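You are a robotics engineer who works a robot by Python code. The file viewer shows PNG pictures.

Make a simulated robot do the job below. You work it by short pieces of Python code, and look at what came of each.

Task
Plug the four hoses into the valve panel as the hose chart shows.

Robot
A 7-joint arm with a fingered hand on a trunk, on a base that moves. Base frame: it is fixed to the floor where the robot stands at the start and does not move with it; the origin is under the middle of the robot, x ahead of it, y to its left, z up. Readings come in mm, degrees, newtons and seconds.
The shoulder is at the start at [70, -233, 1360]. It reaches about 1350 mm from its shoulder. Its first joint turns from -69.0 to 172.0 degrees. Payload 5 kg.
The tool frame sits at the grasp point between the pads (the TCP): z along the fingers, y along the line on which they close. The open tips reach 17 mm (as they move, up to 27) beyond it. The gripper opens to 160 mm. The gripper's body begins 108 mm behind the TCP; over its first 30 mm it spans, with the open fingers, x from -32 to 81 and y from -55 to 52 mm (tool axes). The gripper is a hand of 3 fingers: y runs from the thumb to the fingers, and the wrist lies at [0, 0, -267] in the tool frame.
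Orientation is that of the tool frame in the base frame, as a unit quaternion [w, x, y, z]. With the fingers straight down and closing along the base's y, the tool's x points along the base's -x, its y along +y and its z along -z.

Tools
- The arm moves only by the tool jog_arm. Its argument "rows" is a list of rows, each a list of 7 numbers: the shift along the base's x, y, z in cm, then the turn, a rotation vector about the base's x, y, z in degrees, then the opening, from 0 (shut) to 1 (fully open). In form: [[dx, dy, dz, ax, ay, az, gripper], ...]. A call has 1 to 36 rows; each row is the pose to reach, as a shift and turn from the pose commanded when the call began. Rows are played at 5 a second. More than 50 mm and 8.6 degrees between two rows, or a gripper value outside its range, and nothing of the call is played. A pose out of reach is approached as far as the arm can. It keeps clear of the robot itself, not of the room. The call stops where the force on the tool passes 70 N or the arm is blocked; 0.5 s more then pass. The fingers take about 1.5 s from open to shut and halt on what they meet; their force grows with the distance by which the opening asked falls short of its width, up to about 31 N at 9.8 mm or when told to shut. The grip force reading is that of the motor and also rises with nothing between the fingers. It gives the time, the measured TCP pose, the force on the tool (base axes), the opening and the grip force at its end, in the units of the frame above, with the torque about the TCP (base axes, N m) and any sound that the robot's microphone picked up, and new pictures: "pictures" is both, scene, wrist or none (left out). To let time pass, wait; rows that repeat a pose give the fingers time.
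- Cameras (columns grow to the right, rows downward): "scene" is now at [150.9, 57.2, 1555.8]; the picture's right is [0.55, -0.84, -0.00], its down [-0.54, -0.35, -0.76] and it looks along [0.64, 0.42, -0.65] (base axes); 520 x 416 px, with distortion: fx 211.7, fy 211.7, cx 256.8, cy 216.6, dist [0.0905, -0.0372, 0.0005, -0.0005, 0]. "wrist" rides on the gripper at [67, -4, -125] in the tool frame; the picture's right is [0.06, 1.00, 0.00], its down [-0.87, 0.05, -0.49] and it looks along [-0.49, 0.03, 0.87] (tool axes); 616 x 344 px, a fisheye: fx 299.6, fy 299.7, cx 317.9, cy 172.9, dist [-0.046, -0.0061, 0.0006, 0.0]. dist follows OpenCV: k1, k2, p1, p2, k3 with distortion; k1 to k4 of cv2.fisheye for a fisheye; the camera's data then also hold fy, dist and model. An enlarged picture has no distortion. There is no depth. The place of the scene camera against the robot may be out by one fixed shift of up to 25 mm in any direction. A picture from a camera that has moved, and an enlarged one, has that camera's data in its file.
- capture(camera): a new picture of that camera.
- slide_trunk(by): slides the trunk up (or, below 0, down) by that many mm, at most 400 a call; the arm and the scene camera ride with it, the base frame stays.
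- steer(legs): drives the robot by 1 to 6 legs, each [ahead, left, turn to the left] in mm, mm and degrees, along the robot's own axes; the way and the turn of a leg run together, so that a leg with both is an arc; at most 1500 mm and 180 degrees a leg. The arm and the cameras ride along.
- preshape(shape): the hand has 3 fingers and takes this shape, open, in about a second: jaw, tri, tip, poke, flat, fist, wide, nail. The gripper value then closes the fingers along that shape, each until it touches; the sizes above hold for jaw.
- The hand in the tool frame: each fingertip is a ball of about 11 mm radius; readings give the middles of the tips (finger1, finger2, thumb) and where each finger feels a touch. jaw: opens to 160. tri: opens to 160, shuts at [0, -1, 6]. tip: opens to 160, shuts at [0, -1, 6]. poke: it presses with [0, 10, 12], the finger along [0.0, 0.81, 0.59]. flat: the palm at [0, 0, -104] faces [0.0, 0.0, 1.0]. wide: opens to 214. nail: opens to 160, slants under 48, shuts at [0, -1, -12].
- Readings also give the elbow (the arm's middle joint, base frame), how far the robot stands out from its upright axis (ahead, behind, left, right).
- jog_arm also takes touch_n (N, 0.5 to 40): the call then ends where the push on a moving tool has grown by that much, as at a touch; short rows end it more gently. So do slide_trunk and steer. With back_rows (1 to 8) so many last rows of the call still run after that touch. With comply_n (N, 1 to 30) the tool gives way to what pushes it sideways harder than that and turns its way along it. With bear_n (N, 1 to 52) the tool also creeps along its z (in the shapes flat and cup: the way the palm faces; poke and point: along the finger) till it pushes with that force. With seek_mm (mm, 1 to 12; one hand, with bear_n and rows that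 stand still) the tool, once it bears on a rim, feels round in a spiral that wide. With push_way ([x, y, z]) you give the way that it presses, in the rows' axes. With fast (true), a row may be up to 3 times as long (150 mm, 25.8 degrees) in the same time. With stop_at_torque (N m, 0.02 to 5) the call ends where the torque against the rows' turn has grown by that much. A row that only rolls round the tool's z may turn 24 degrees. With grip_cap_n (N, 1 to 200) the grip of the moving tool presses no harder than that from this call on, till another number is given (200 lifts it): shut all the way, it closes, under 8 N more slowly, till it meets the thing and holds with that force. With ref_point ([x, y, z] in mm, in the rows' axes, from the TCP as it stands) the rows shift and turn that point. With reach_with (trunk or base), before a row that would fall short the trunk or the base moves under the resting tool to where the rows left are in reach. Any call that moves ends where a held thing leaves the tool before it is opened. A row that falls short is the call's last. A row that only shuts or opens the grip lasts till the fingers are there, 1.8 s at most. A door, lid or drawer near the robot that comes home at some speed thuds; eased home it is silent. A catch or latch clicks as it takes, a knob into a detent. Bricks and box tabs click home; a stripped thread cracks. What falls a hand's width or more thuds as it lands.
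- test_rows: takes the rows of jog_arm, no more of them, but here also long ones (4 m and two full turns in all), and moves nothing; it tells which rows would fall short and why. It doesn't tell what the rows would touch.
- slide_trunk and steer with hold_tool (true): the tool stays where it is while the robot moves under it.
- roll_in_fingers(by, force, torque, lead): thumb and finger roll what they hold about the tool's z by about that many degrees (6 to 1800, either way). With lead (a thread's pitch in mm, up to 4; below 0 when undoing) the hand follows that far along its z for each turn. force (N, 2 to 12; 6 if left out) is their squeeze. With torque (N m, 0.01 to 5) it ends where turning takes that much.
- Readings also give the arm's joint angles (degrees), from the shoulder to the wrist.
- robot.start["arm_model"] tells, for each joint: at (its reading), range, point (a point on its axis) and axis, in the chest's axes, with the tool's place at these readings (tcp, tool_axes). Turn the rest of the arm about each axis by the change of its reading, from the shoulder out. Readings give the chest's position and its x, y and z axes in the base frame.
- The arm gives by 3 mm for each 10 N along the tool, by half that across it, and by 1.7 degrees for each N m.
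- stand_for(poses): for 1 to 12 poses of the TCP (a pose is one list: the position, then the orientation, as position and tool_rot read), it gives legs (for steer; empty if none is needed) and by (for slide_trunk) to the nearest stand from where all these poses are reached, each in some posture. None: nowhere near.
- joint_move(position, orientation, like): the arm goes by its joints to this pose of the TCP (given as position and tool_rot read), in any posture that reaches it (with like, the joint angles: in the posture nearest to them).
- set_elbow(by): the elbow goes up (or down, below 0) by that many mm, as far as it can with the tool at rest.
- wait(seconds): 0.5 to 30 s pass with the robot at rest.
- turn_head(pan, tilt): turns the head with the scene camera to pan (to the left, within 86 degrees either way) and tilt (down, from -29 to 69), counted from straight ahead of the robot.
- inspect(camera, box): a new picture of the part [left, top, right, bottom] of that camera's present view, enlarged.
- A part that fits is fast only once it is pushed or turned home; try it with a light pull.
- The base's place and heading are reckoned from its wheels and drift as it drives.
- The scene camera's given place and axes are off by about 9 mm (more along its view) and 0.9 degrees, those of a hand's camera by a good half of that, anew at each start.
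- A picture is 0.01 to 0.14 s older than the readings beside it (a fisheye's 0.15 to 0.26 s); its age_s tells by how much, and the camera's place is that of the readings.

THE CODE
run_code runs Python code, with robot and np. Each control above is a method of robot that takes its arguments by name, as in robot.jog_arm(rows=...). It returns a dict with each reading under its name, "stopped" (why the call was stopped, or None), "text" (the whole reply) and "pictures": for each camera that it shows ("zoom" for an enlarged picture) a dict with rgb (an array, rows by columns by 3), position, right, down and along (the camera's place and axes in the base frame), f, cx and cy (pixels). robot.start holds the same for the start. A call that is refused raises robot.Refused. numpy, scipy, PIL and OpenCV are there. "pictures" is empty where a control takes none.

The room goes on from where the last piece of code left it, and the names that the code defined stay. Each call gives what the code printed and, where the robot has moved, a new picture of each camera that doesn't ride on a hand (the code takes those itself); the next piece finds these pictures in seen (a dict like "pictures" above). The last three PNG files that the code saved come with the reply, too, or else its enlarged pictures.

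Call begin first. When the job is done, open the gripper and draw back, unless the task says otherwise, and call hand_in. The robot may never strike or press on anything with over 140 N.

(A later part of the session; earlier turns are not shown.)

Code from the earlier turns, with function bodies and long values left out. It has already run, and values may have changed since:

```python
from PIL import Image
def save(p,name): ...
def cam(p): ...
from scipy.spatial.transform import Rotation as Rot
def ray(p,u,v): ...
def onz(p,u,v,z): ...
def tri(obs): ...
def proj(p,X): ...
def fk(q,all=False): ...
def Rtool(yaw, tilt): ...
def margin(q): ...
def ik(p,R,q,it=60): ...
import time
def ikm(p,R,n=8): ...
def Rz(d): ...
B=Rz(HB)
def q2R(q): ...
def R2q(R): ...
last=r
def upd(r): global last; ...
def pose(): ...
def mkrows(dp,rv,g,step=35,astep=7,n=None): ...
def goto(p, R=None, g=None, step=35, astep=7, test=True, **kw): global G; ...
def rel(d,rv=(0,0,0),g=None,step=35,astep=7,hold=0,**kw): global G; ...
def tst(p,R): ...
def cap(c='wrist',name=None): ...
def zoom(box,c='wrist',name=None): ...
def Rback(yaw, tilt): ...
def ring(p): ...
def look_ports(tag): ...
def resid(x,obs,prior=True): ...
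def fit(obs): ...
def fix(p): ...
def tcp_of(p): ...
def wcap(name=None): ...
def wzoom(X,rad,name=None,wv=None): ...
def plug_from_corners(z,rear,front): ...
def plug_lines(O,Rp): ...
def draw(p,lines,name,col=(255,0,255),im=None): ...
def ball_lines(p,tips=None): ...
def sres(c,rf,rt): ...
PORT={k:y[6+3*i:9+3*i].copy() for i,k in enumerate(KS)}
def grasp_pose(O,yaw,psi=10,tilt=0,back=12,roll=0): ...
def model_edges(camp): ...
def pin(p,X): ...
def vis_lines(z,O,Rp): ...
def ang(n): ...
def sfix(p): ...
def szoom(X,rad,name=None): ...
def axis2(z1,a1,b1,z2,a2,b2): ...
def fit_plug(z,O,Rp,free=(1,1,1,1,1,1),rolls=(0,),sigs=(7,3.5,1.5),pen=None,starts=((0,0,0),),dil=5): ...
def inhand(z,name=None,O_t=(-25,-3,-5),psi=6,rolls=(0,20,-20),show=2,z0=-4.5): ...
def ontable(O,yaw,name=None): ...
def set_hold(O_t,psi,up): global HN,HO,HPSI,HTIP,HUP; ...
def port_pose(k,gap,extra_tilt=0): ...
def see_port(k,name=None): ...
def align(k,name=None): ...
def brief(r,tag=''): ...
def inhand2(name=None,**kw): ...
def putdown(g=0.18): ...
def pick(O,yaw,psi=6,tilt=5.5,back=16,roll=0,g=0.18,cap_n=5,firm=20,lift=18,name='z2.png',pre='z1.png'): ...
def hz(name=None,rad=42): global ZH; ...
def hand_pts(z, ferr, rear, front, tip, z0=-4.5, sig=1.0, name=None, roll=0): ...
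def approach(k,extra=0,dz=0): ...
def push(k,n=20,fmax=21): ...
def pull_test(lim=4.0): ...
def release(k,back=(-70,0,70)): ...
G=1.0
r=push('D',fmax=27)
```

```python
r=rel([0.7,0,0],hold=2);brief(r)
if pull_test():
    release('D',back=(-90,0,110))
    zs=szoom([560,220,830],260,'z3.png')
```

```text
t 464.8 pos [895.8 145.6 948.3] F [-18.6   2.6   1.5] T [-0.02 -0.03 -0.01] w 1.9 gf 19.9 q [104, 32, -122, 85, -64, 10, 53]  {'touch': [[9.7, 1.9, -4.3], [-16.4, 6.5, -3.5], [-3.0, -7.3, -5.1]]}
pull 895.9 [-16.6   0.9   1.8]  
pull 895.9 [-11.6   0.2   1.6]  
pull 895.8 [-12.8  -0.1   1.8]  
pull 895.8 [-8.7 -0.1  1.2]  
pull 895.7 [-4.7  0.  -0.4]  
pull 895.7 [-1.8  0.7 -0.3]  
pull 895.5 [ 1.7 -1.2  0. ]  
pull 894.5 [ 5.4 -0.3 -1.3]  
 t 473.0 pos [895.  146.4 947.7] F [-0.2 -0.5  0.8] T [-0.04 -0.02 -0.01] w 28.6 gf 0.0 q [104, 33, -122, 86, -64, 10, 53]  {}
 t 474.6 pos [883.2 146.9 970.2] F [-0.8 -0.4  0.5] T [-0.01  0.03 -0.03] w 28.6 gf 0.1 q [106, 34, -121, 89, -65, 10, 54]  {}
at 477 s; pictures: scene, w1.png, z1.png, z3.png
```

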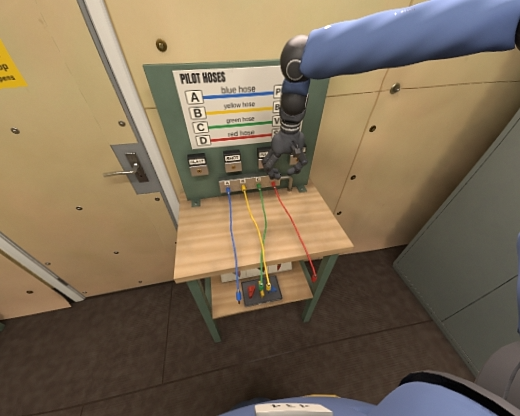

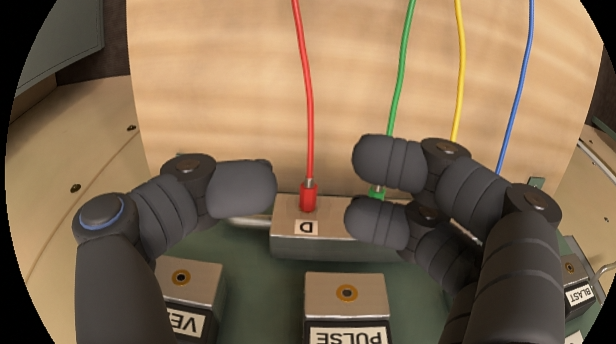

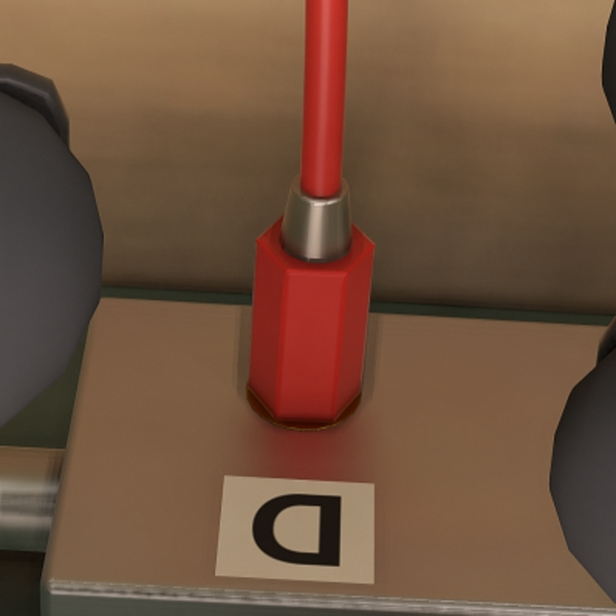

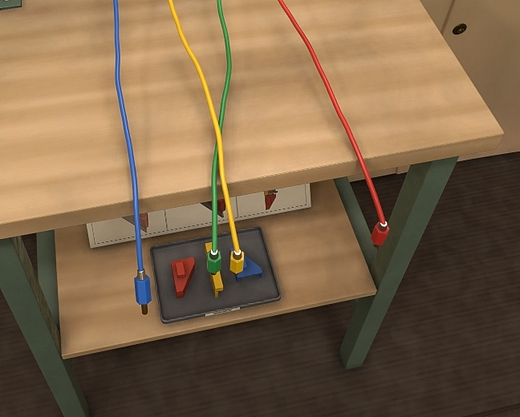

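```python
for p_,R_ in [([520,300,1000],Rback(0,-5)),([520,100,1000],Rback(0,-5))]:
    print(tst(p_,R_)['text'].split('fingertips')[0])
upd(robot.slide_trunk(by=150,hold_tool=True));brief(last)
brief(goto([500,290,1000],Rback(0,0),g=0.9));upd(robot.wait(seconds=.5))
wa=wcap('w1.png')
brief(goto([500,110,1000],Rback(0,0)));upd(robot.wait(seconds=.5))
wb=wcap('w2.png')
```

```text
every row is in reach

every row is in reach

 t 480.4 pos [ 793.8  145.6 1079.1] F [-0.3  0.7 -1.2] T [ 0.04 -0.01  0.01] w 28.6 gf 0.2 q [105, 39, -122, 102, -64, 3, 61]  {}
 t 482.9 pos [497.5 290.  999.7] F [-0.5  0.2  0. ] T [-0.02  0.01  0.  ] w 142.9 gf 0.0 q [96, 30, -122, 132, -65, -14, 98]  {}
 t 485.1 pos [500.1 109.9 999.4] F [-0.1 -0.4 -0.6] T [0.01 0.01 0.01] w 142.9 gf 0.1 q [100, 54, -125, 134, -66, -14, 75]  {}
at 486 s; pictures: scene, w1.png, w2.png
```

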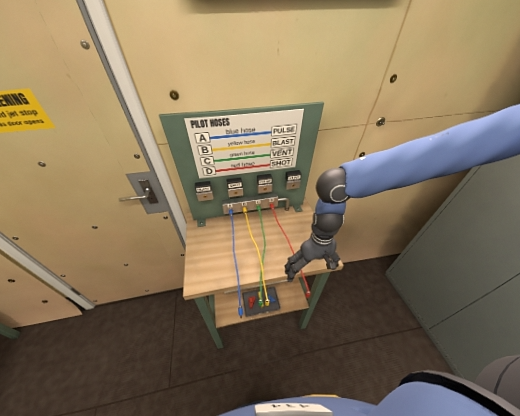

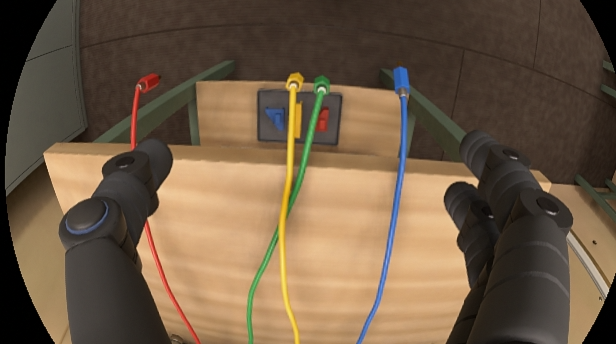

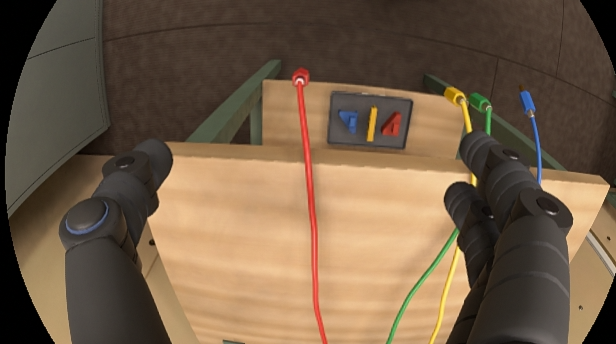

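```python
FE=dict(red=((140,87),(300,81)),yellow=((294,86),(464,102)),green=((322,89),(488,108)),blue=((403,95),(533,114)))
EP={}
for k,(a,b) in FE.items():
    X,e=tri([(wa,*a),(wb,*b)]);EP[k]=X;print(k,X.round(),e)
VA={k:wzoom(X+[-10,0,-20],42,None,wb) for k,X in EP.items()}
brief(goto([470,420,960],Rback(0,0)));upd(robot.wait(seconds=.5));wc=wcap()
VB={k:wzoom(X+[-10,0,-20],42,None,wc) for k,X in EP.items()}
def tile(V,name): Image.fromarray(np.vstack([np.hstack([V[k]['rgb'] for k in ('red','yellow')]),np.hstack([V[k]['rgb'] for k in ('green','blue')])])).save(name)
tile(VA,'z1.png');tile(VB,'z2.png');print([v['rgb'].shape for v in VA.values()])
```

```text
red [493.  95. 831.] [1.1, 1.1]
yellow [496. 270. 830.] [0.6, 0.6]
green [496. 297. 840.] [0.5, 0.5]
blue [495. 379. 831.] [2.2, 2.2]
 t 488.1 pos [471.3 421.6 959.7] F [ 0.6  0.8 -0.1] T [-0.02 -0.02  0.  ] w 142.9 gf 0.0 q [91, 14, -116, 128, -69, -15, 110]  {}
[(616, 616, 3), (616, 616, 3), (616, 616, 3), (616, 616, 3)]
at 489 s; pictures: scene, z1.png, z2.png
```

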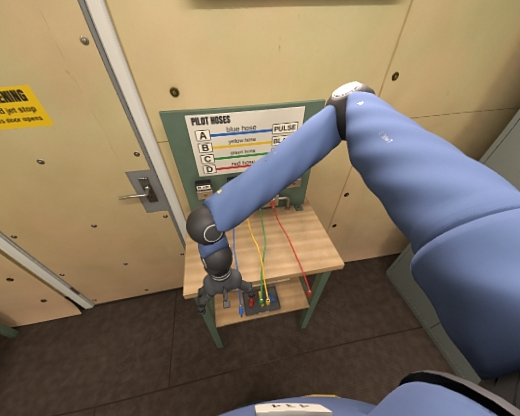

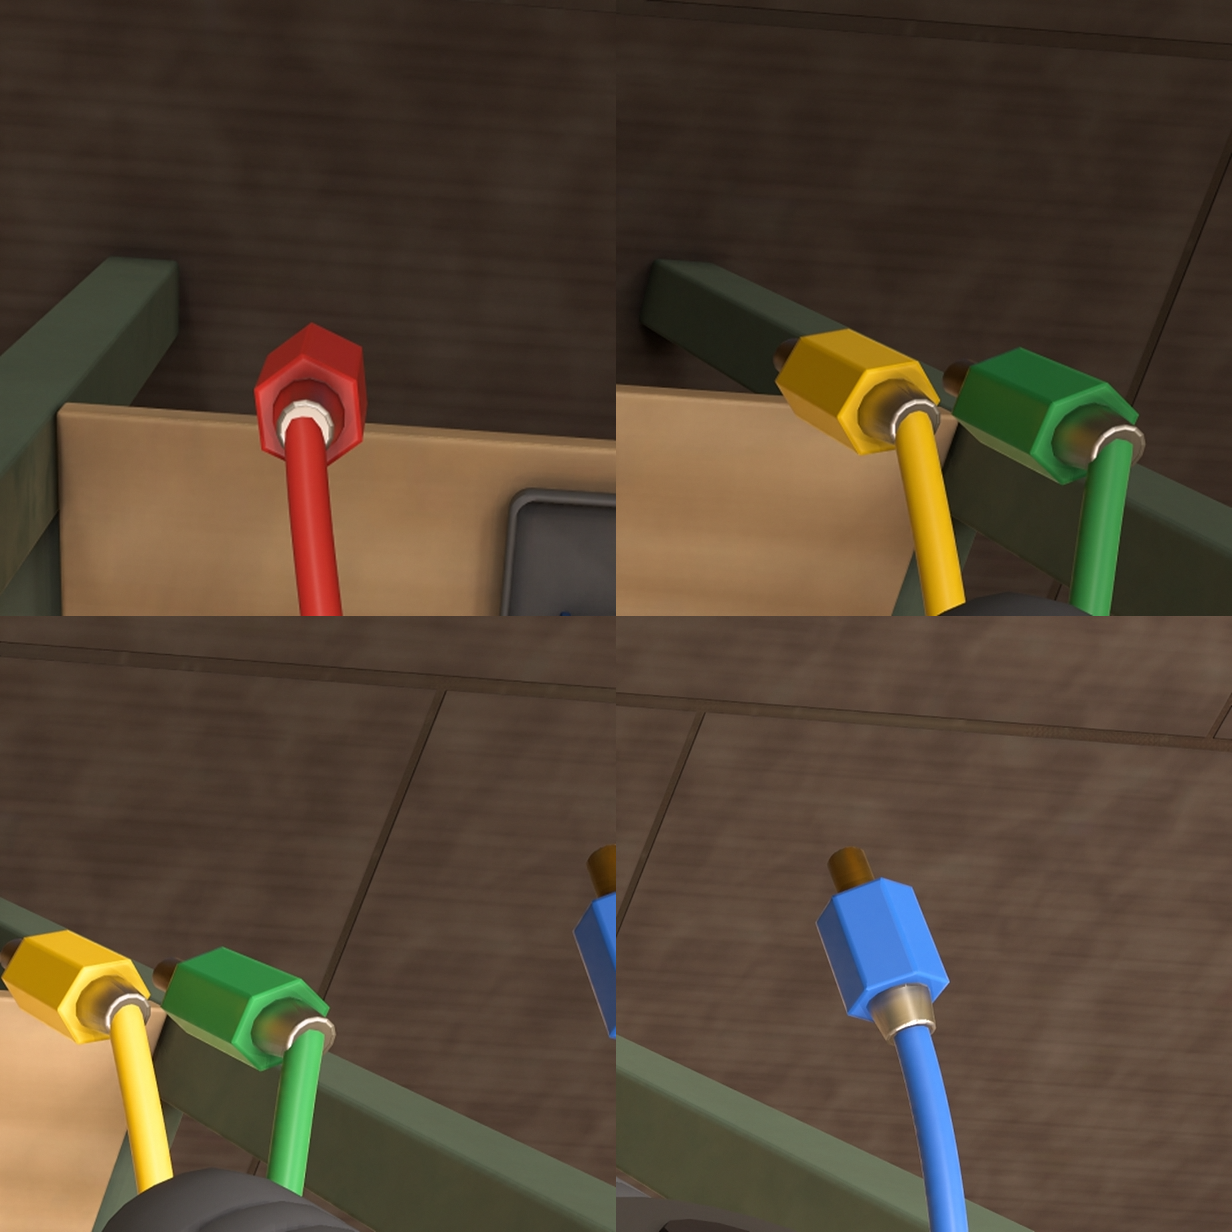

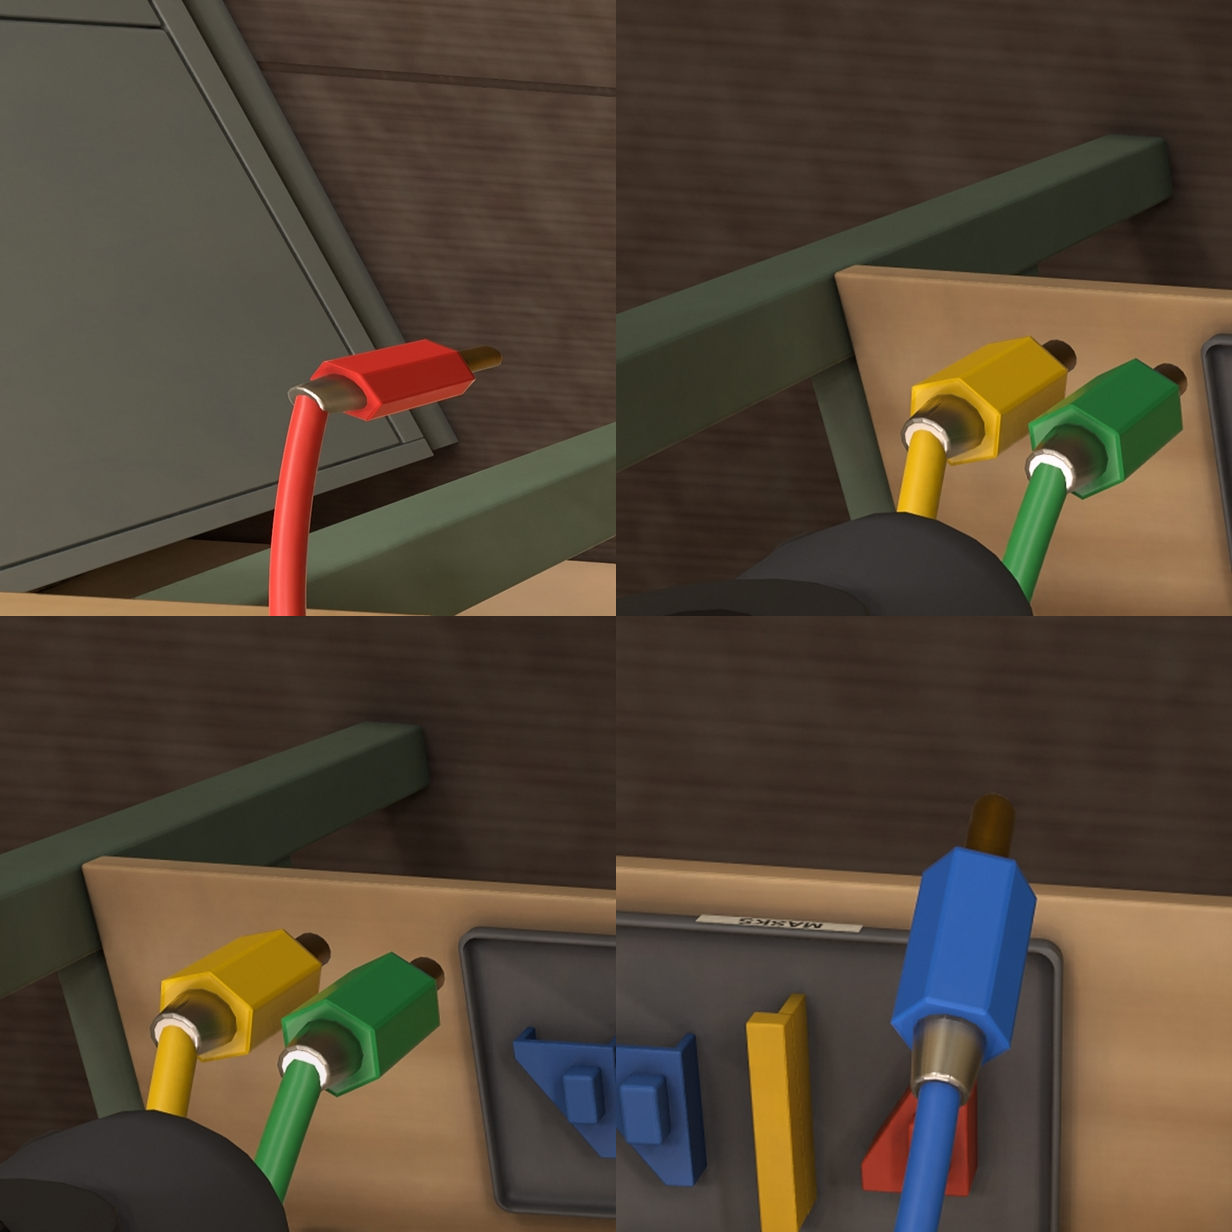

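```python
def two(k,fa,fb,ta,tb):
    F,e1=tri([(VA[k],*fa),(VB[k],*fb)]);T,e2=tri([(VA[k],*ta),(VB[k],*tb)]);n=(T-F);L=np.linalg.norm(n);n/=L
    print(k,F.round(1),T.round(1),L.round(1),ang(n),e1,e2);return F+38*n,n
PL={}
PL['yellow']=two('yellow',(299,418),(309,436),(172,355),(443,354))
PL['green']=two('green',(311,419),(303,443),(168,357),(429,356))
PL['blue']=two('blue',(297,411),(324,468),(232,241),(378,188))
F,e=tri([(VA['red'],306,426),(VB['red'],307,397)]);o,d=ray(VB['red'],499,356)
ts=np.linspace(250,600,3501);c=o+np.outer(ts,d);ok=np.where(np.abs(np.linalg.norm(c-F,axis=1)-54)<.06)[0];print(F,[(c[i].round(),ang((c[i]-F)/54)) for i in ok])
def air_R(n,phi,tau=10,psi=3,mirror=False):
    # hand approaching from azimuth phi (0: from the robot, +: from the left)
    w_=Rz(-phi)[:,0];w_=w_-n*(w_@n);w_/=np.linalg.norm(w_)
    Rp=np.c_[n,np.cross(-w_,n),-w_]      # plug frame: x nose, z toward the palm
    return Rp@Rback(psi,tau) if not mirror else Rp@Rtool(-psi,tau)
def seqrows(seq,step=80,astep=15):
    P,Rc=pose();rows=[];pp,Rp_=B.T@P,B.T@Rc;prv=np.zeros(3)
    for p_,R_ in seq:
        p_=np.array(p_,float);rv=Rot.from_matrix(R_@Rp_.T).as_rotvec(degrees=True)
        n=max(1,int(np.ceil(max(np.linalg.norm(p_-pp)/step,np.linalg.norm(rv)/astep))))
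        for k in range(1,n+1):
            Rk=Rot.from_rotvec(rv*k/n,degrees=True).as_matrix()@Rp_
            v=Rot.from_matrix(B@Rk@Rc.T).as_rotvec(degrees=True)
            if np.linalg.norm(v)>1e-6:
                u=v/np.linalg.norm(v);v=min([v+360*j*u for j in(-1,0,1)],key=lambda t:np.linalg.norm(t-prv))
            prv=v
            rows.append([*((B@(pp+(p_-pp)*k/n)-P)/10),*v,G])
        pp,Rp_=p_,R_
    return rows
def tseq(seq,**kw):
    rows=seqrows(seq,**kw)
    try: return str(len(rows))+' '+robot.test_rows(rows=rows)['text'].split('fingertips')[0]
    except robot.Refused as e: return 'refused '+str(e)
O,n=PL['yellow']
for phi in(-45,-20,-70):
    R=air_R(n,phi);p=O-R@[-27.5,-2,-3]
    print(phi,tseq([([480,250,1000],Rback(90,0)),(p-60*R[:,2],R),(p,R)],step=200,astep=30))
```

```text
yellow [496.5 269.6 830.2] [496.8 269.4 777.8] 52.5 [-32.7 -89.6] [1.2, 1.2] [1.1, 1.1]
green [495.5 297.2 843. ] [496.3 297.5 790.7] 52.4 [ 20.8 -89.1] [0.7, 0.7] [1.1, 1.1]
blue [497.8 380.2 829. ] [467.7 383.  787.3] 51.6 [174.6 -54.1] [1.4, 1.4] [1.0, 1.0]
[492.92693701  95.56652325 834.95626768] [(array([481., 148., 828.]), array([103.2,  -7.1])), (array([481., 148., 828.]), array([103.2,  -7.1])), (array([495.,  96., 781.]), array([  7.9, -87.1])), (array([495.,  96., 781.]), array([  6. , -89.5]))]
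-45 10 would fall short: row 6, 7, 8, 9, 10 (row 6: joint 3, 4, 5 at its end (1 is at the shoulder); short by 13.0 mm and 12.0 degrees; another posture of the arm reaches the last pose; with reach_with the robot looks for a place from which the rows are in reach)

-20 10 would fall short: row 6, 7, 8, 9, 10 (row 6: joint 3, 5 at its end (1 is at the shoulder); short by 9.0 mm and 6.0 degrees; another posture of the arm reaches the last pose; with reach_with the robot looks for a place from which the rows are in reach)

-70 11 would fall short: row 7, 8, 9, 10, 11 (row 7: joint 4 at its end (1 is at the shoulder); short by 27.0 mm and 29.0 degrees; another posture of the arm reaches the last pose; with reach_with the robot looks for a place from which the rows are in reach)
at 489 s; pictures: scene
```

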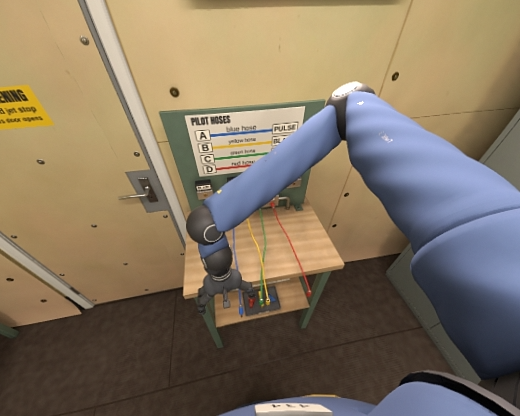

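```python
def chain(keys,step=70,astep=15):
    out=[keys[0]]
    for (p0,R0_),(p1,R1) in zip(keys[:-1],keys[1:]):
        p0=np.array(p0,float);p1=np.array(p1,float);rv=Rot.from_matrix(R1@R0_.T).as_rotvec(degrees=True)
        n=max(1,int(np.ceil(max(np.linalg.norm(p1-p0)/step,np.linalg.norm(rv)/astep))))
        out+=[(p0+(p1-p0)*k/n,Rot.from_rotvec(rv*k/n,degrees=True).as_matrix()@R0_) for k in range(1,n+1)]
    return out
def track(path,A0,L0,Hh,Z,q,it=14):
    Rb=Rz(Hh);ms=[];qs=[]
    for i,(p_,R_) in enumerate(path):
        q,e,er=ik(Rb.T@(np.array(p_)-[A0,L0,Z]),Rb.T@R_,q,40 if i==0 else it)
        ms.append(margin(q) if e<4 and er<3 else -max(e/5,er));qs.append(q)
        if ms[-1]<-8: break
    return min(ms),qs
def carry(k,l0,side,phi,tau=8):
    R=air_R(np.array([0,0,-1.]),phi,tau);p=np.array([496,l0,792])-R@[-27.5,-2,-3]
    return [(PORT[k]-[27,0,0],Rback(0,tau)),(PORT[k]-[90,0,0],Rback(0,tau)),([640,l0+side*170,1000],Rback(side*90,tau)),(p,R),(p-60*R[:,2],R)]
t=time.time();RES={}
for nm,k,l0,side,phis in [('yellow','BLAST',270,1,(-75,-45)),('green','VENT',297,-1,(30,70))]:
    out=[]
    for phi in phis:
        path=chain(carry(k,l0,side,phi),110,22)
        for A0,L0,Hh,Z in [(A0,L0,Hh,Z) for A0 in(0,-130) for L0,Hh in((400,0),(250,20),(650,-10),(650,-35)) for Z in(1300,1510)]:
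            m,qs=track(path,A0,L0,Hh,Z,[105,30,-122,90,-63,5,65])
            out.append((round(m),phi,A0,L0,Hh,Z,len(qs),qs[-1].round().astype(int).tolist()))
    out.sort(key=lambda t:(-t[0],-t[6]));print(nm,len(path));[print('  ',o) for o in out[:7]]
print(time.time()-t)
```

```text
yellow 15
   (-5, -75, -130, 650, -10, 1510, 16, [56, 42, -139, 52, 78, 53, -172])
   (-8, -75, -130, 400, 0, 1510, 13, [68, 42, -141, 103, 49, -9, -172])
   (-8, -75, -130, 650, -10, 1300, 13, [70, 70, -109, 113, 8, 14, -172])
   (-8, -75, 0, 400, 0, 1300, 12, [41, 63, -89, 142, 15, -42, -172])
   (-10, -75, 0, 650, -35, 1300, 13, [81, 49, -123, 114, 9, 15, -172])
   (-10, -75, 0, 400, 0, 1510, 12, [60, 46, -136, 121, 51, -30, -172])
   (-10, -75, 0, 250, 20, 1510, 11, [87, 7, -147, 127, -63, -87, -9])
green 16
   (11, 30, 0, 650, -35, 1510, 15, [-7, 22, -63, 103, 59, -6, 98])
   (9, 30, 0, 650, -10, 1510, 15, [-24, 21, -41, 107, 64, -2, 99])
   (8, 30, 0, 650, -35, 1300, 15, [-8, 21, -60, 128, 61, -19, 75])
   (4, 30, 0, 650, -10, 1300, 15, [-28, 19, -37, 135, 63, -11, 75])
   (-1, 30, -130, 400, 0, 1510, 15, [-16, -5, -37, 94, 66, 7, 87])
   (-4, 30, -130, 650, -10, 1510, 15, [-10, 19, -45, 100, 65, -10, 100])
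   (-8, 30, -130, 250, 20, 1510, 8, [78, 56, -99, 114, -75, -25, 172])
13.46186351776123
at 489 s; pictures: none, as the robot has not moved
```

```python
def trackz(path,A0,L0,Hh,Zs,q,it=14):
    Rb=Rz(Hh);ms=[];qs=[]
    for i,((p_,R_),Z) in enumerate(zip(path,Zs)):
        q,e,er=ik(Rb.T@(np.array(p_)-[A0,L0,Z]),Rb.T@R_,q,40 if i==0 else it)
        ms.append(margin(q) if e<4 and er<3 else -max(e/5,er));qs.append(q)
        if ms[-1]<-8: break
    return min(ms),qs
t=time.time()
for nm,k,l0,side,phis in [('yellow','BLAST',270,1,(-75,-45,-10))]:
    out=[]
    for phi in phis:
      for tau in (12,):
        path=chain(carry(k,l0,side,phi,tau),110,22);N=len(path)
        for A0,L0,Hh,Z in [(A0,L0,Hh,Z) for A0 in(-100,-200) for L0,Hh in((400,0),(250,0),(650,-10),(500,-25)) for Z in(900,1100)]:
            Zs=np.interp(np.arange(N),[0,2,N-4,N],[1400,1400,Z,Z])
            m,qs=trackz(path,A0,L0,Hh,Zs,[105,30,-122,90,-63,5,65])
            out.append((round(m),phi,tau,A0,L0,Hh,Z,len(qs),qs[-1].round().astype(int).tolist()))
    out.sort(key=lambda t:(-t[0],-t[7]));print(nm,len(path));[print('  ',o) for o in out[:14]]
print(time.time()-t)
```

```text
yellow 14
   (0, -10, 12, -200, 650, -10, 900, 14, [94, 83, -92, 143, -17, -39, -171])
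   (-8, -45, 12, -200, 400, 0, 900, 15, [88, 81, -87, 142, -13, -16, -172])
   (-8, -10, 12, -100, 250, 0, 1100, 12, [130, -23, -136, 139, -84, -39, 6])
   (-8, -75, 12, -100, 500, -25, 900, 1, [97, -23, -114, 33, -70, 19, 38])
   (-8, -75, 12, -100, 500, -25, 1100, 1, [97, -23, -114, 33, -70, 19, 38])
   (-8, -45, 12, -100, 500, -25, 900, 1, [97, -23, -114, 33, -70, 19, 38])
   (-8, -45, 12, -100, 500, -25, 1100, 1, [97, -23, -114, 33, -70, 19, 38])
   (-8, -10, 12, -100, 500, -25, 900, 1, [97, -23, -114, 33, -70, 19, 38])
   (-8, -10, 12, -100, 500, -25, 1100, 1, [97, -23, -114, 33, -70, 19, 38])
   (-9, -45, 12, -100, 250, 0, 900, 13, [119, 36, -102, 144, -55, -52, -97])
   (-10, -45, 12, -100, 250, 0, 1100, 14, [111, 0, -147, 142, -84, -114, -41])
   (-10, -45, 12, -100, 650, -10, 1100, 13, [73, 84, -94, 134, -3, -9, -172])
   (-10, -10, 12, -100, 650, -10, 900, 13, [99, 87, -100, 144, -14, -41, -172])
   (-11, -75, 12, -200, 400, 0, 1100, 14, [81, 68, -103, 124, -1, 4, -172])
10.996518611907959
at 489 s; pictures: none, as the robot has not moved
```

```python
for l0 in(95,270,380):
    for tl in(45,60,75,88):
        R=Rback(0,tl);p=np.array([496,l0,806.])-R@[0,0,6]
        print(l0,tl,tseq([([440,l0,930],Rback(0,30)),(p-50*R[:,2],R),(p,R)],step=100,astep=20).strip()[:170])
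```

```text
95 45 6 would fall short: row 4 (row 4: joint 3, 4 at its end (1 is at the shoulder); short by 72.0 mm and 7.0 degrees; another posture of the arm reaches the last pose; with r
95 60 7 would fall short: row 4 (row 4: joint 3, 4 at its end (1 is at the shoulder); short by 72.0 mm and 7.0 degrees; another posture of the arm reaches the last pose; with r
95 75 8 would fall short: row 4 (row 4: joint 3, 4 at its end (1 is at the shoulder); short by 72.0 mm and 7.0 degrees; another posture of the arm reaches the last pose; with r
95 88 8 would fall short: row 4, 5 (row 4: joint 3, 4 at its end (1 is at the shoulder); short by 72.0 mm and 7.0 degrees; another posture of the arm reaches the last pose; wit
270 45 4 would fall short: row 3, 4 (row 3: joint 3, 4, 5 at its end (1 is at the shoulder); short by 86.0 mm and 15.0 degrees; another posture of the arm reaches the last pose;
270 60 5 would fall short: row 3, 4, 5 (row 3: joint 3, 4, 5 at its end (1 is at the shoulder); short by 48.0 mm and 15.0 degrees; another posture of the arm reaches the last po
270 75 6 would fall short: row 3, 4, 5, 6 (row 3: joint 3, 4, 5 at its end (1 is at the shoulder); short by 37.0 mm and 15.0 degrees; another posture of the arm reaches the last
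270 88 6 would fall short: row 3, 4, 5, 6 (row 3: joint 3, 4, 5 at its end (1 is at the shoulder); short by 41.0 mm and 20.0 degrees; another posture of the arm reaches the last
380 45 4 would fall short: row 3, 4 (row 3: joint 3, 5 at its end (1 is at the shoulder); short by 65.0 mm and 11.0 degrees; another posture of the arm reaches the last pose; wi
380 60 5 would fall short: row 3, 4, 5 (row 3: joint 3, 5 at its end (1 is at the shoulder); short by 37.0 mm and 11.0 degrees; another posture of the arm reaches the last pose;
380 75 6 would fall short: row 3, 4, 5, 6 (row 3: joint 2, 3, 5, 7 at its end (1 is at the shoulder); short by 28.0 mm and 11.0 degrees; another posture of the arm reaches the l
380 88 6 would fall short: row 3, 4, 5, 6 (row 3: joint 2, 3, 5, 7 at its end (1 is at the shoulder); short by 33.0 mm and 16.0 degrees; another posture of the arm reaches the l
at 489 s; pictures: scene
```

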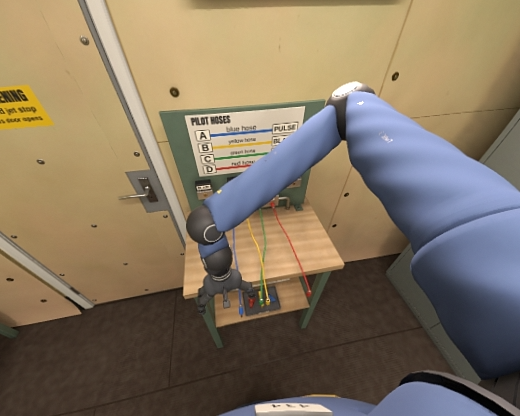

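```python
def pk(l0,tl):
    R=Rback(0,tl);p=np.array([496,l0,806.])-R@[0,0,6]
    return [([500,l0,1000],Rback(0,0)),(p-50*R[:,2],R),(p,R)]
for A0,L0,Z in [(0,400,1510),(-130,400,1510),(-130,400,1400),(-180,450,1450),(-180,450,1350)]:
    o=[]
    for l0 in(95,270,380):
        for tl in(25,60,80):
            m,qs=track(chain(pk(l0,tl),90,18),A0,L0,0,Z,[100,40,-122,125,-65,-10,85]);o.append(round(m))
    o2=[round(track([(PORT[k]-[27,0,0],Rback(0,6))],A0,L0,0,Z,[105,30,-122,90,-63,5,65])[0]) for k in('VENT','PULSE','SHOT','BLAST')]
    print(A0,L0,Z,o,o2,qs[-1].round())
```

```text
0 400 1510 [11, 6, 6, 11, -47, -47, 8, -20, -20] [14, 15, 16, 15] [  82.  -23. -147.  128.  -84.  -55.  172.]
-130 400 1510 [13, 13, 13, 15, -2, -6, 17, -2, -5] [13, 14, 13, 12] [  60.    9. -137.   98.  -53. -115.  100.]
-130 400 1400 [10, 9, 8, 15, -55, -10, 14, -25, -26] [11, 12, 12, 11] [  89.  -23. -147.  125.  -84.  -56.  172.]
-180 450 1450 [11, 11, 11, 14, -71, -31, 16, 6, -3] [11, 11, 11, 11] [  67.   15. -136.  104.  -58. -113.  104.]
-180 450 1350 [8, 8, 8, 13, 0, -5, 16, -34, -34] [8, 9, 9, 9] [  97.  -23. -147.  130.  -84.  -60.  172.]
at 489 s; pictures: none, as the robot has not moved
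```

```python
upd(robot.preshape(shape='jaw'));G=1.0
R=Rback(25,15);TH=np.array([0,-92,5.])
p=np.array([465,284,842.])-R@TH
print(p,tseq([(p+[0,0,70],R),(p,R),(p+[40,0,0],R),(p+[50,-80,0],R)],step=40,astep=10))
brief(goto(p+[0,0,70],R,step=25));upd(robot.wait(seconds=.5))
wa=wcap('w1.png')
```

```text
[424.94627134 366.83340813 846.82962913] 9 every row is in reach

 t 492.5 pos [426.2 367.4 916.1] F [-0.6  1.1  0.3] T [-0.03 -0.03  0.01] w 159.4 gf 0.2 q [86, 17, -126, 138, -66, -44, 90]  {}
at 493 s; pictures: scene, w1.png
```

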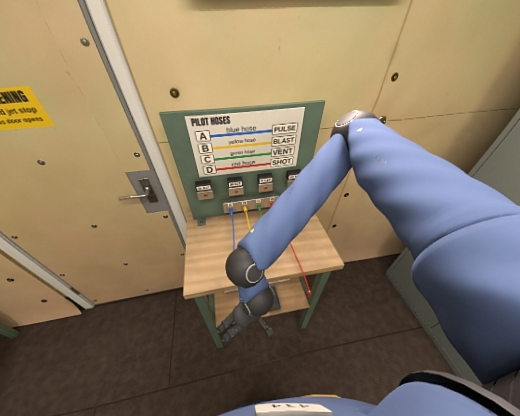

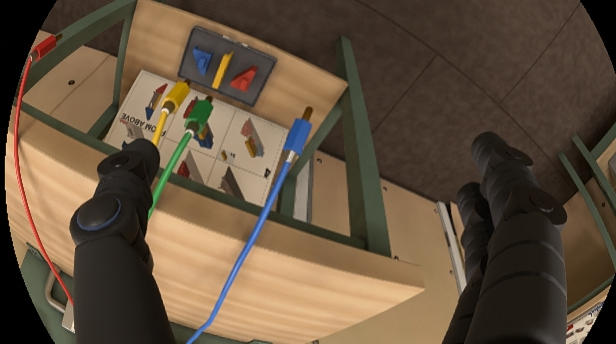

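```python
print(proj(wa,[[496.5,269.6,830.2],[495.5,297.2,843]]))
brief(goto(p,R,step=15,touch_n=3))
r=rel([18,0,0],step=4,touch_n=3);upd(robot.wait(seconds=.5));z=wzoom([496,284,835],55,'z1.png')
r=rel([20,0,0],step=3,touch_n=3);brief(r);upd(robot.wait(seconds=.5));z=wzoom([496,284,835],55,'z2.png')
robot.turn_head(pan=-15,tilt=62);zs=szoom([496,284,835],110,'z3.png')
```

```text
[[167.10649647 111.31677642]
 [191.81484959 132.13950726]]
 t 496.6 pos [424.6 366.8 848. ] F [-0.  -0.9 -0.8] T [-0.01  0.02 -0.01] w 159.4 gf 0.1 q [79, 20, -128, 132, -60, -49, 80]  {}
 t 501.3 pos [461.8 367.  847.3] F [-0.5  0.4  1.3] T [-0.01 -0.02  0.04] w 159.4 gf 0.0 q [81, 22, -126, 129, -57, -46, 74]  {}
at 504 s; pictures: scene, z1.png, z2.png, z3.png
```

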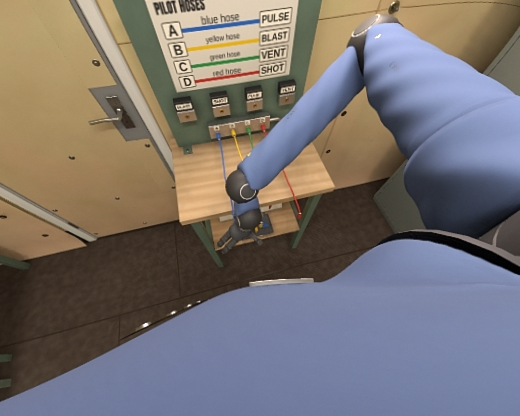

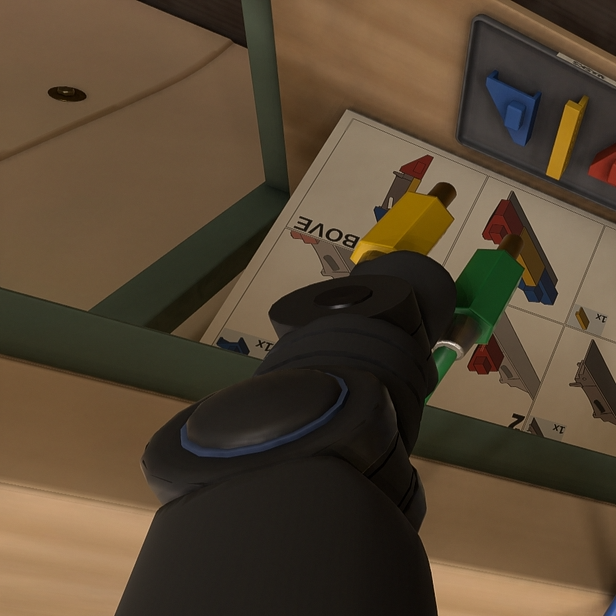

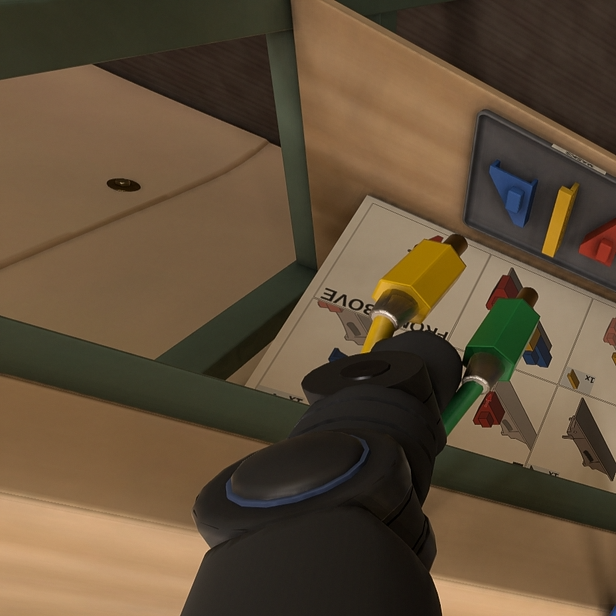

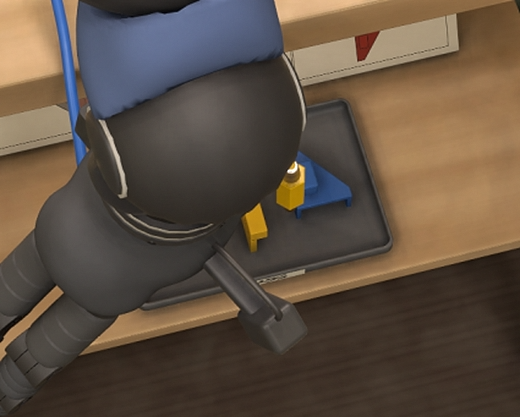

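```python
r=rel([14,-25,0],step=4,touch_n=4);brief(r)
r=rel([8,-62,0],step=5,touch_n=4);brief(r);upd(robot.wait(seconds=.5));wa=wcap('w1.png')
r=rel([0,10,0]);r=rel([-25,5,90],step=10,touch_n=4);brief(r)
brief(goto([480,330,980],Rback(0,0)));upd(robot.wait(seconds=1.5));wb=wcap('w2.png')
```

```text
t 506.7 pos [475.  341.8 847. ] F [-0.5 -0.5  0.5] T [-0.02  0.02 -0.01] w 159.4 gf 0.0 q [81, 26, -127, 129, -55, -45, 68]  {}
 t 509.9 pos [483.4 279.7 846.9] F [0.3 0.1 1.4] T [-0.02 -0.03 -0.02] w 159.4 gf 0.1 q [79, 37, -125, 130, -52, -45, 56]  {}
 t 515.8 pos [458.6 294.2 936.9] F [0.2 0.3 1.3] T [-0.01 -0.02 -0.02] w 159.4 gf 0.0 q [88, 33, -123, 140, -63, -42, 74]  {}
 t 517.4 pos [482.4 329.8 981. ] F [ 0.4 -0.2  0.4] T [ 0.04  0.01 -0.01] w 159.4 gf 0.1 q [93, 26, -117, 132, -69, -15, 103]  {}
at 519 s; pictures: scene, w1.png, w2.png
```

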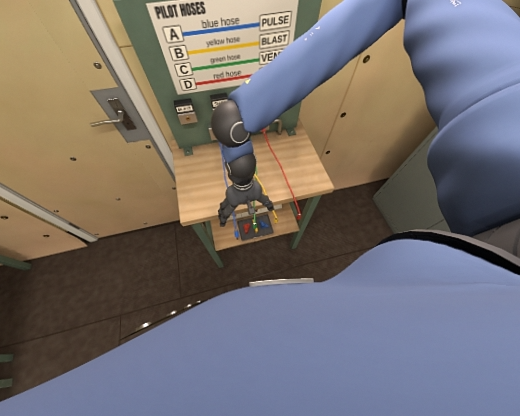

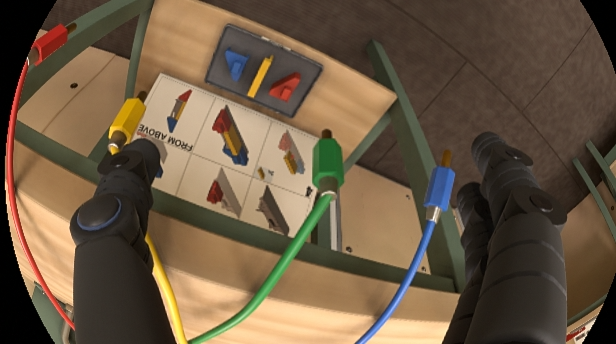

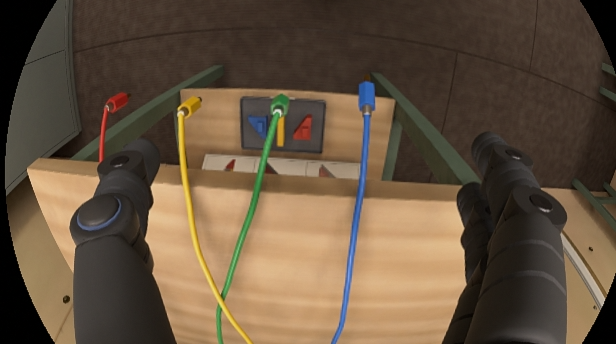

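```python
X0=onz(wb,182,112,833);print(X0)
za=wzoom(X0-[0,0,25],42,'z1.png',wb)
brief(goto([455,X0[1],885],Rback(0,20),g=0.3));upd(robot.wait(seconds=1))
zb=wzoom(X0-[0,0,25],42,'z2.png')
```

```text
[500.34530046 198.15457428 833.        ]
 t 521.5 pos [452.4 198.2 885.5] F [ 0.4 -0.6  0.1] T [ 0.    0.   -0.01] w 50.1 gf 0.1 q [78, 41, -126, 138, -65, -57, 91]  {}
at 523 s; pictures: scene, z1.png, z2.png
```

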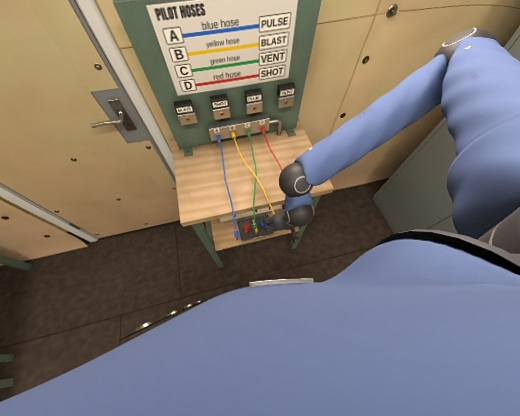

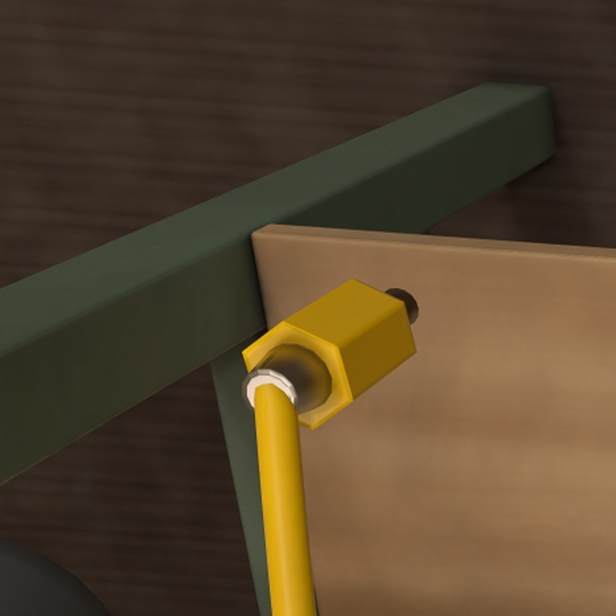

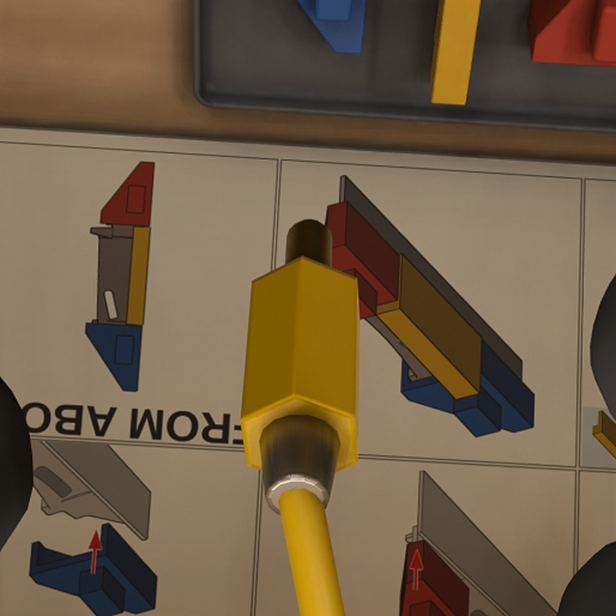

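```python
def plug2(za,fa,ta,zb,fb,tb):
    F,e1=tri([(za,*fa),(zb,*fb)]);T,e2=tri([(za,*ta),(zb,*tb)]);n=(T-F);L=np.linalg.norm(n);n/=L
    print(F.round(1),T.round(1),L.round(1),ang(n),e1,e2);return (F+T)/2+n*(-2.5),n   # centre of the hex
C,n=plug2(za,(271,393),(400,306),zb,(297,497),(310,236))
R=Rback(0,20);p=C-R@[0,2,6]
print(p,tseq([(p-[35,0,0],R),(p,R)],step=20))
brief(goto(p-[38,0,-10],R,step=15));upd(robot.wait(seconds=.5));cur=tcp_of(wcap())[0]
r=rel(p-cur,step=5,touch_n=3);upd(robot.wait(seconds=.5));z=wzoom(C,45)
P,Rt=tcp_of(z);print(Rt.T@(C-P));draw(z,ball_lines(z)+[np.array([C-24*n,C+30*n])],'z1.png')
```

```text
[501.4 198.6 839.8] [501.2 198.6 787.1] 52.7 [-167.6  -89.8] [1.3, 1.3] [1.2, 1.2]
[499.23807021 196.58111741 821.57190957] 6 every row is in reach

 t 525.9 pos [461.9 196.6 831.3] F [ 0.7  0.4 -0.3] T [ 0.01  0.01 -0.02] w 49.0 gf 0.1 q [73, 43, -126, 132, -54, -60, 78]  {}
[-0.23891438  1.70879266  6.72104796]
at 530 s; pictures: scene, z1.png
```

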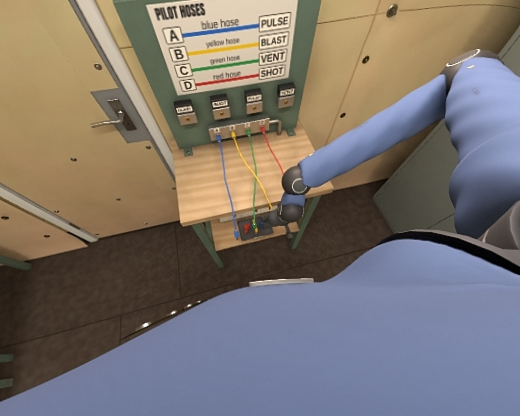

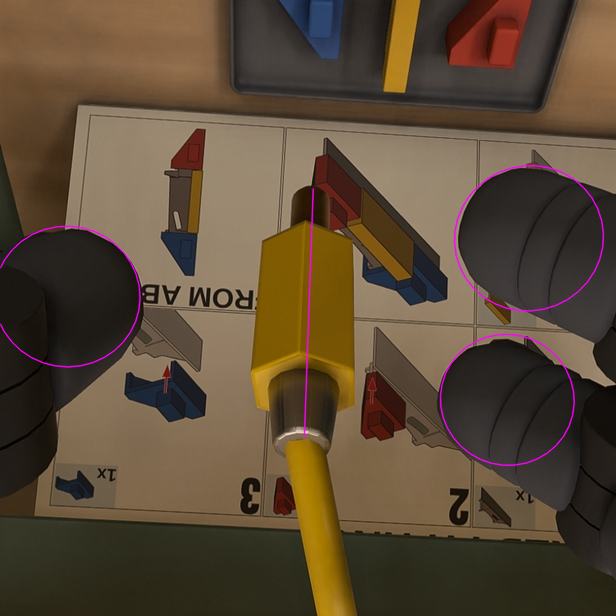

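```python
r=rel([0,0,0],g=0,hold=5,grip_cap_n=6);brief(r)
r=rel([0,0,0],g=0,hold=3,grip_cap_n=10);upd(robot.wait(seconds=.5));brief(last);print(last['fingertips'])
z=wzoom(C,45,'z1.png')
r=rel([0,0,40],step=8);upd(robot.wait(seconds=.5));brief(last)
z=wzoom(C+[0,0,40],45,'z2.png')
```

```text
t 535.4 pos [499.8 196.1 821.2] F [-0.1 -0.3  1. ] T [-0.   -0.01 -0.02] w 5.8 gf 5.1 q [74, 44, -124, 128, -51, -56, 72]  {'touch': [[5.4, 5.4, 8.0], [-9.5, 11.8, 4.0], [-1.1, -3.1, 4.2]]}
 t 536.9 pos [499.8 196.1 821.2] F [ 0.7 -0.6  0. ] T [ 0.01 -0.   -0.02] w 5.4 gf 9.5 q [74, 44, -124, 128, -51, -56, 72]  {'touch': [[5.5, 5.6, 6.9], [-8.9, 13.0, 4.6], [-0.6, -2.0, 4.8]]}
[[14.9, 6.1, 4.1], [-15.0, 17.8, 6.2], [0.0, -11.5, 3.8]]
 t 539.0 pos [499.4 197.1 861.6] F [1.6 0.  0.3] T [0.01 0.02 0.01] w 4.1 gf 9.5 q [78, 44, -124, 132, -57, -54, 79]  {'touch': [[7.0, 6.3, 5.3], [-7.8, 11.6, 3.5], [1.3, -0.8, 3.9]]}
at 539 s; pictures: scene, z1.png, z2.png
```

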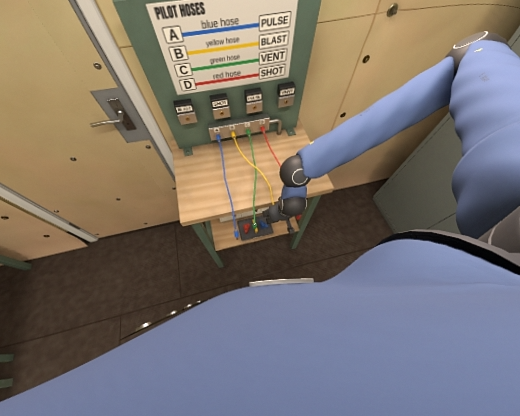

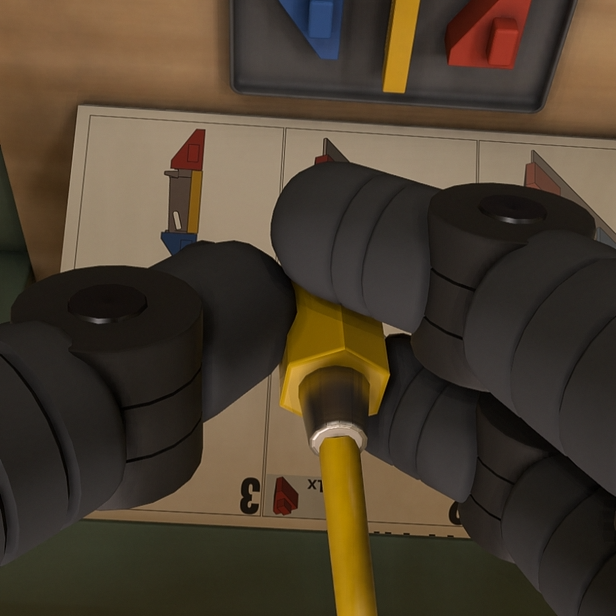

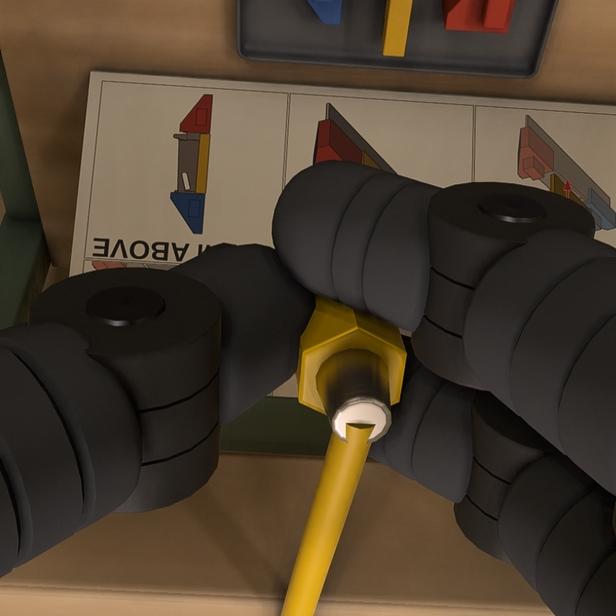

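```python
def hexpose(C,R): return np.array(C,float)-R@[0,4,6],R
seq=[hexpose([505,215,960],Rback(0,5)),hexpose([530,290,1070],Rtool(170,10)),hexpose([575,450,1060],Rtool(140,30)),hexpose([630,515,1000],Rtool(115,45)),hexpose([641,511,925],Rtool(115,45))]
print(tseq(seq,step=60))
robot.turn_head(pan=0,tilt=52)
for i,(p_,R_) in enumerate(seq):
    r=goto(p_,R_,step=15,astep=4);brief(r);assert not r['stopped']
    if i==1: cap('scene','a.png')
upd(robot.wait(seconds=.5));wa=wcap('w1.png');zs=szoom([680,420,900],200,'z3.png')
```

```text
12 every row is in reach

 t 542.2 pos [504.9 209.6 966.3] F [-0.9  0.1  0.2] T [ 0.01  0.03 -0.02] w 4.1 gf 9.5 q [93, 43, -118, 136, -69, -23, 89]  {'touch': [[7.1, 6.0, 4.0], [-8.5, 12.2, 4.2], [0.2, -1.3, 4.7]]}
 t 544.6 pos [ 529.8  287.3 1075.7] F [-0.4  0.7 -0.7] T [0.   0.02 0.  ] w 4.1 gf 9.9 q [103, 35, -113, 128, -70, 9, 101]  {'touch': [[6.7, 6.5, 3.9], [-7.4, 11.9, 3.9], [0.6, -0.8, 3.9]]}
 t 547.5 pos [ 576.1  445.  1065.3] F [-0.  -0.1  0.3] T [ 0.02 -0.    0.  ] w 4.1 gf 10.3 q [93, 29, -105, 111, -60, 22, 125]  {'touch': [[7.0, 6.5, 3.6], [-8.0, 12.8, 4.6], [0.8, -1.1, 3.7]]}
 t 549.7 pos [ 626.7  508.5 1003.8] F [ 0.5 -0.7 -0.8] T [0.03 0.02 0.01] w 4.1 gf 9.9 q [78, 32, -99, 104, -45, 18, 138]  {'touch': [[6.9, 5.5, 5.0], [-8.1, 12.0, 3.4], [1.6, -1.6, 4.4]]}
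 t 551.4 pos [640.1 505.8 929.4] F [-0.1 -0.7  0.1] T [ 0.01 -0.02  0.01] w 4.1 gf 10.0 q [75, 31, -102, 98, -42, 18, 132]  {'touch': [[7.4, 6.0, 3.9], [-8.0, 12.9, 3.5], [1.2, -1.3, 4.0]]}
at 552 s; pictures: scene, a.png, w1.png, z3.png
```

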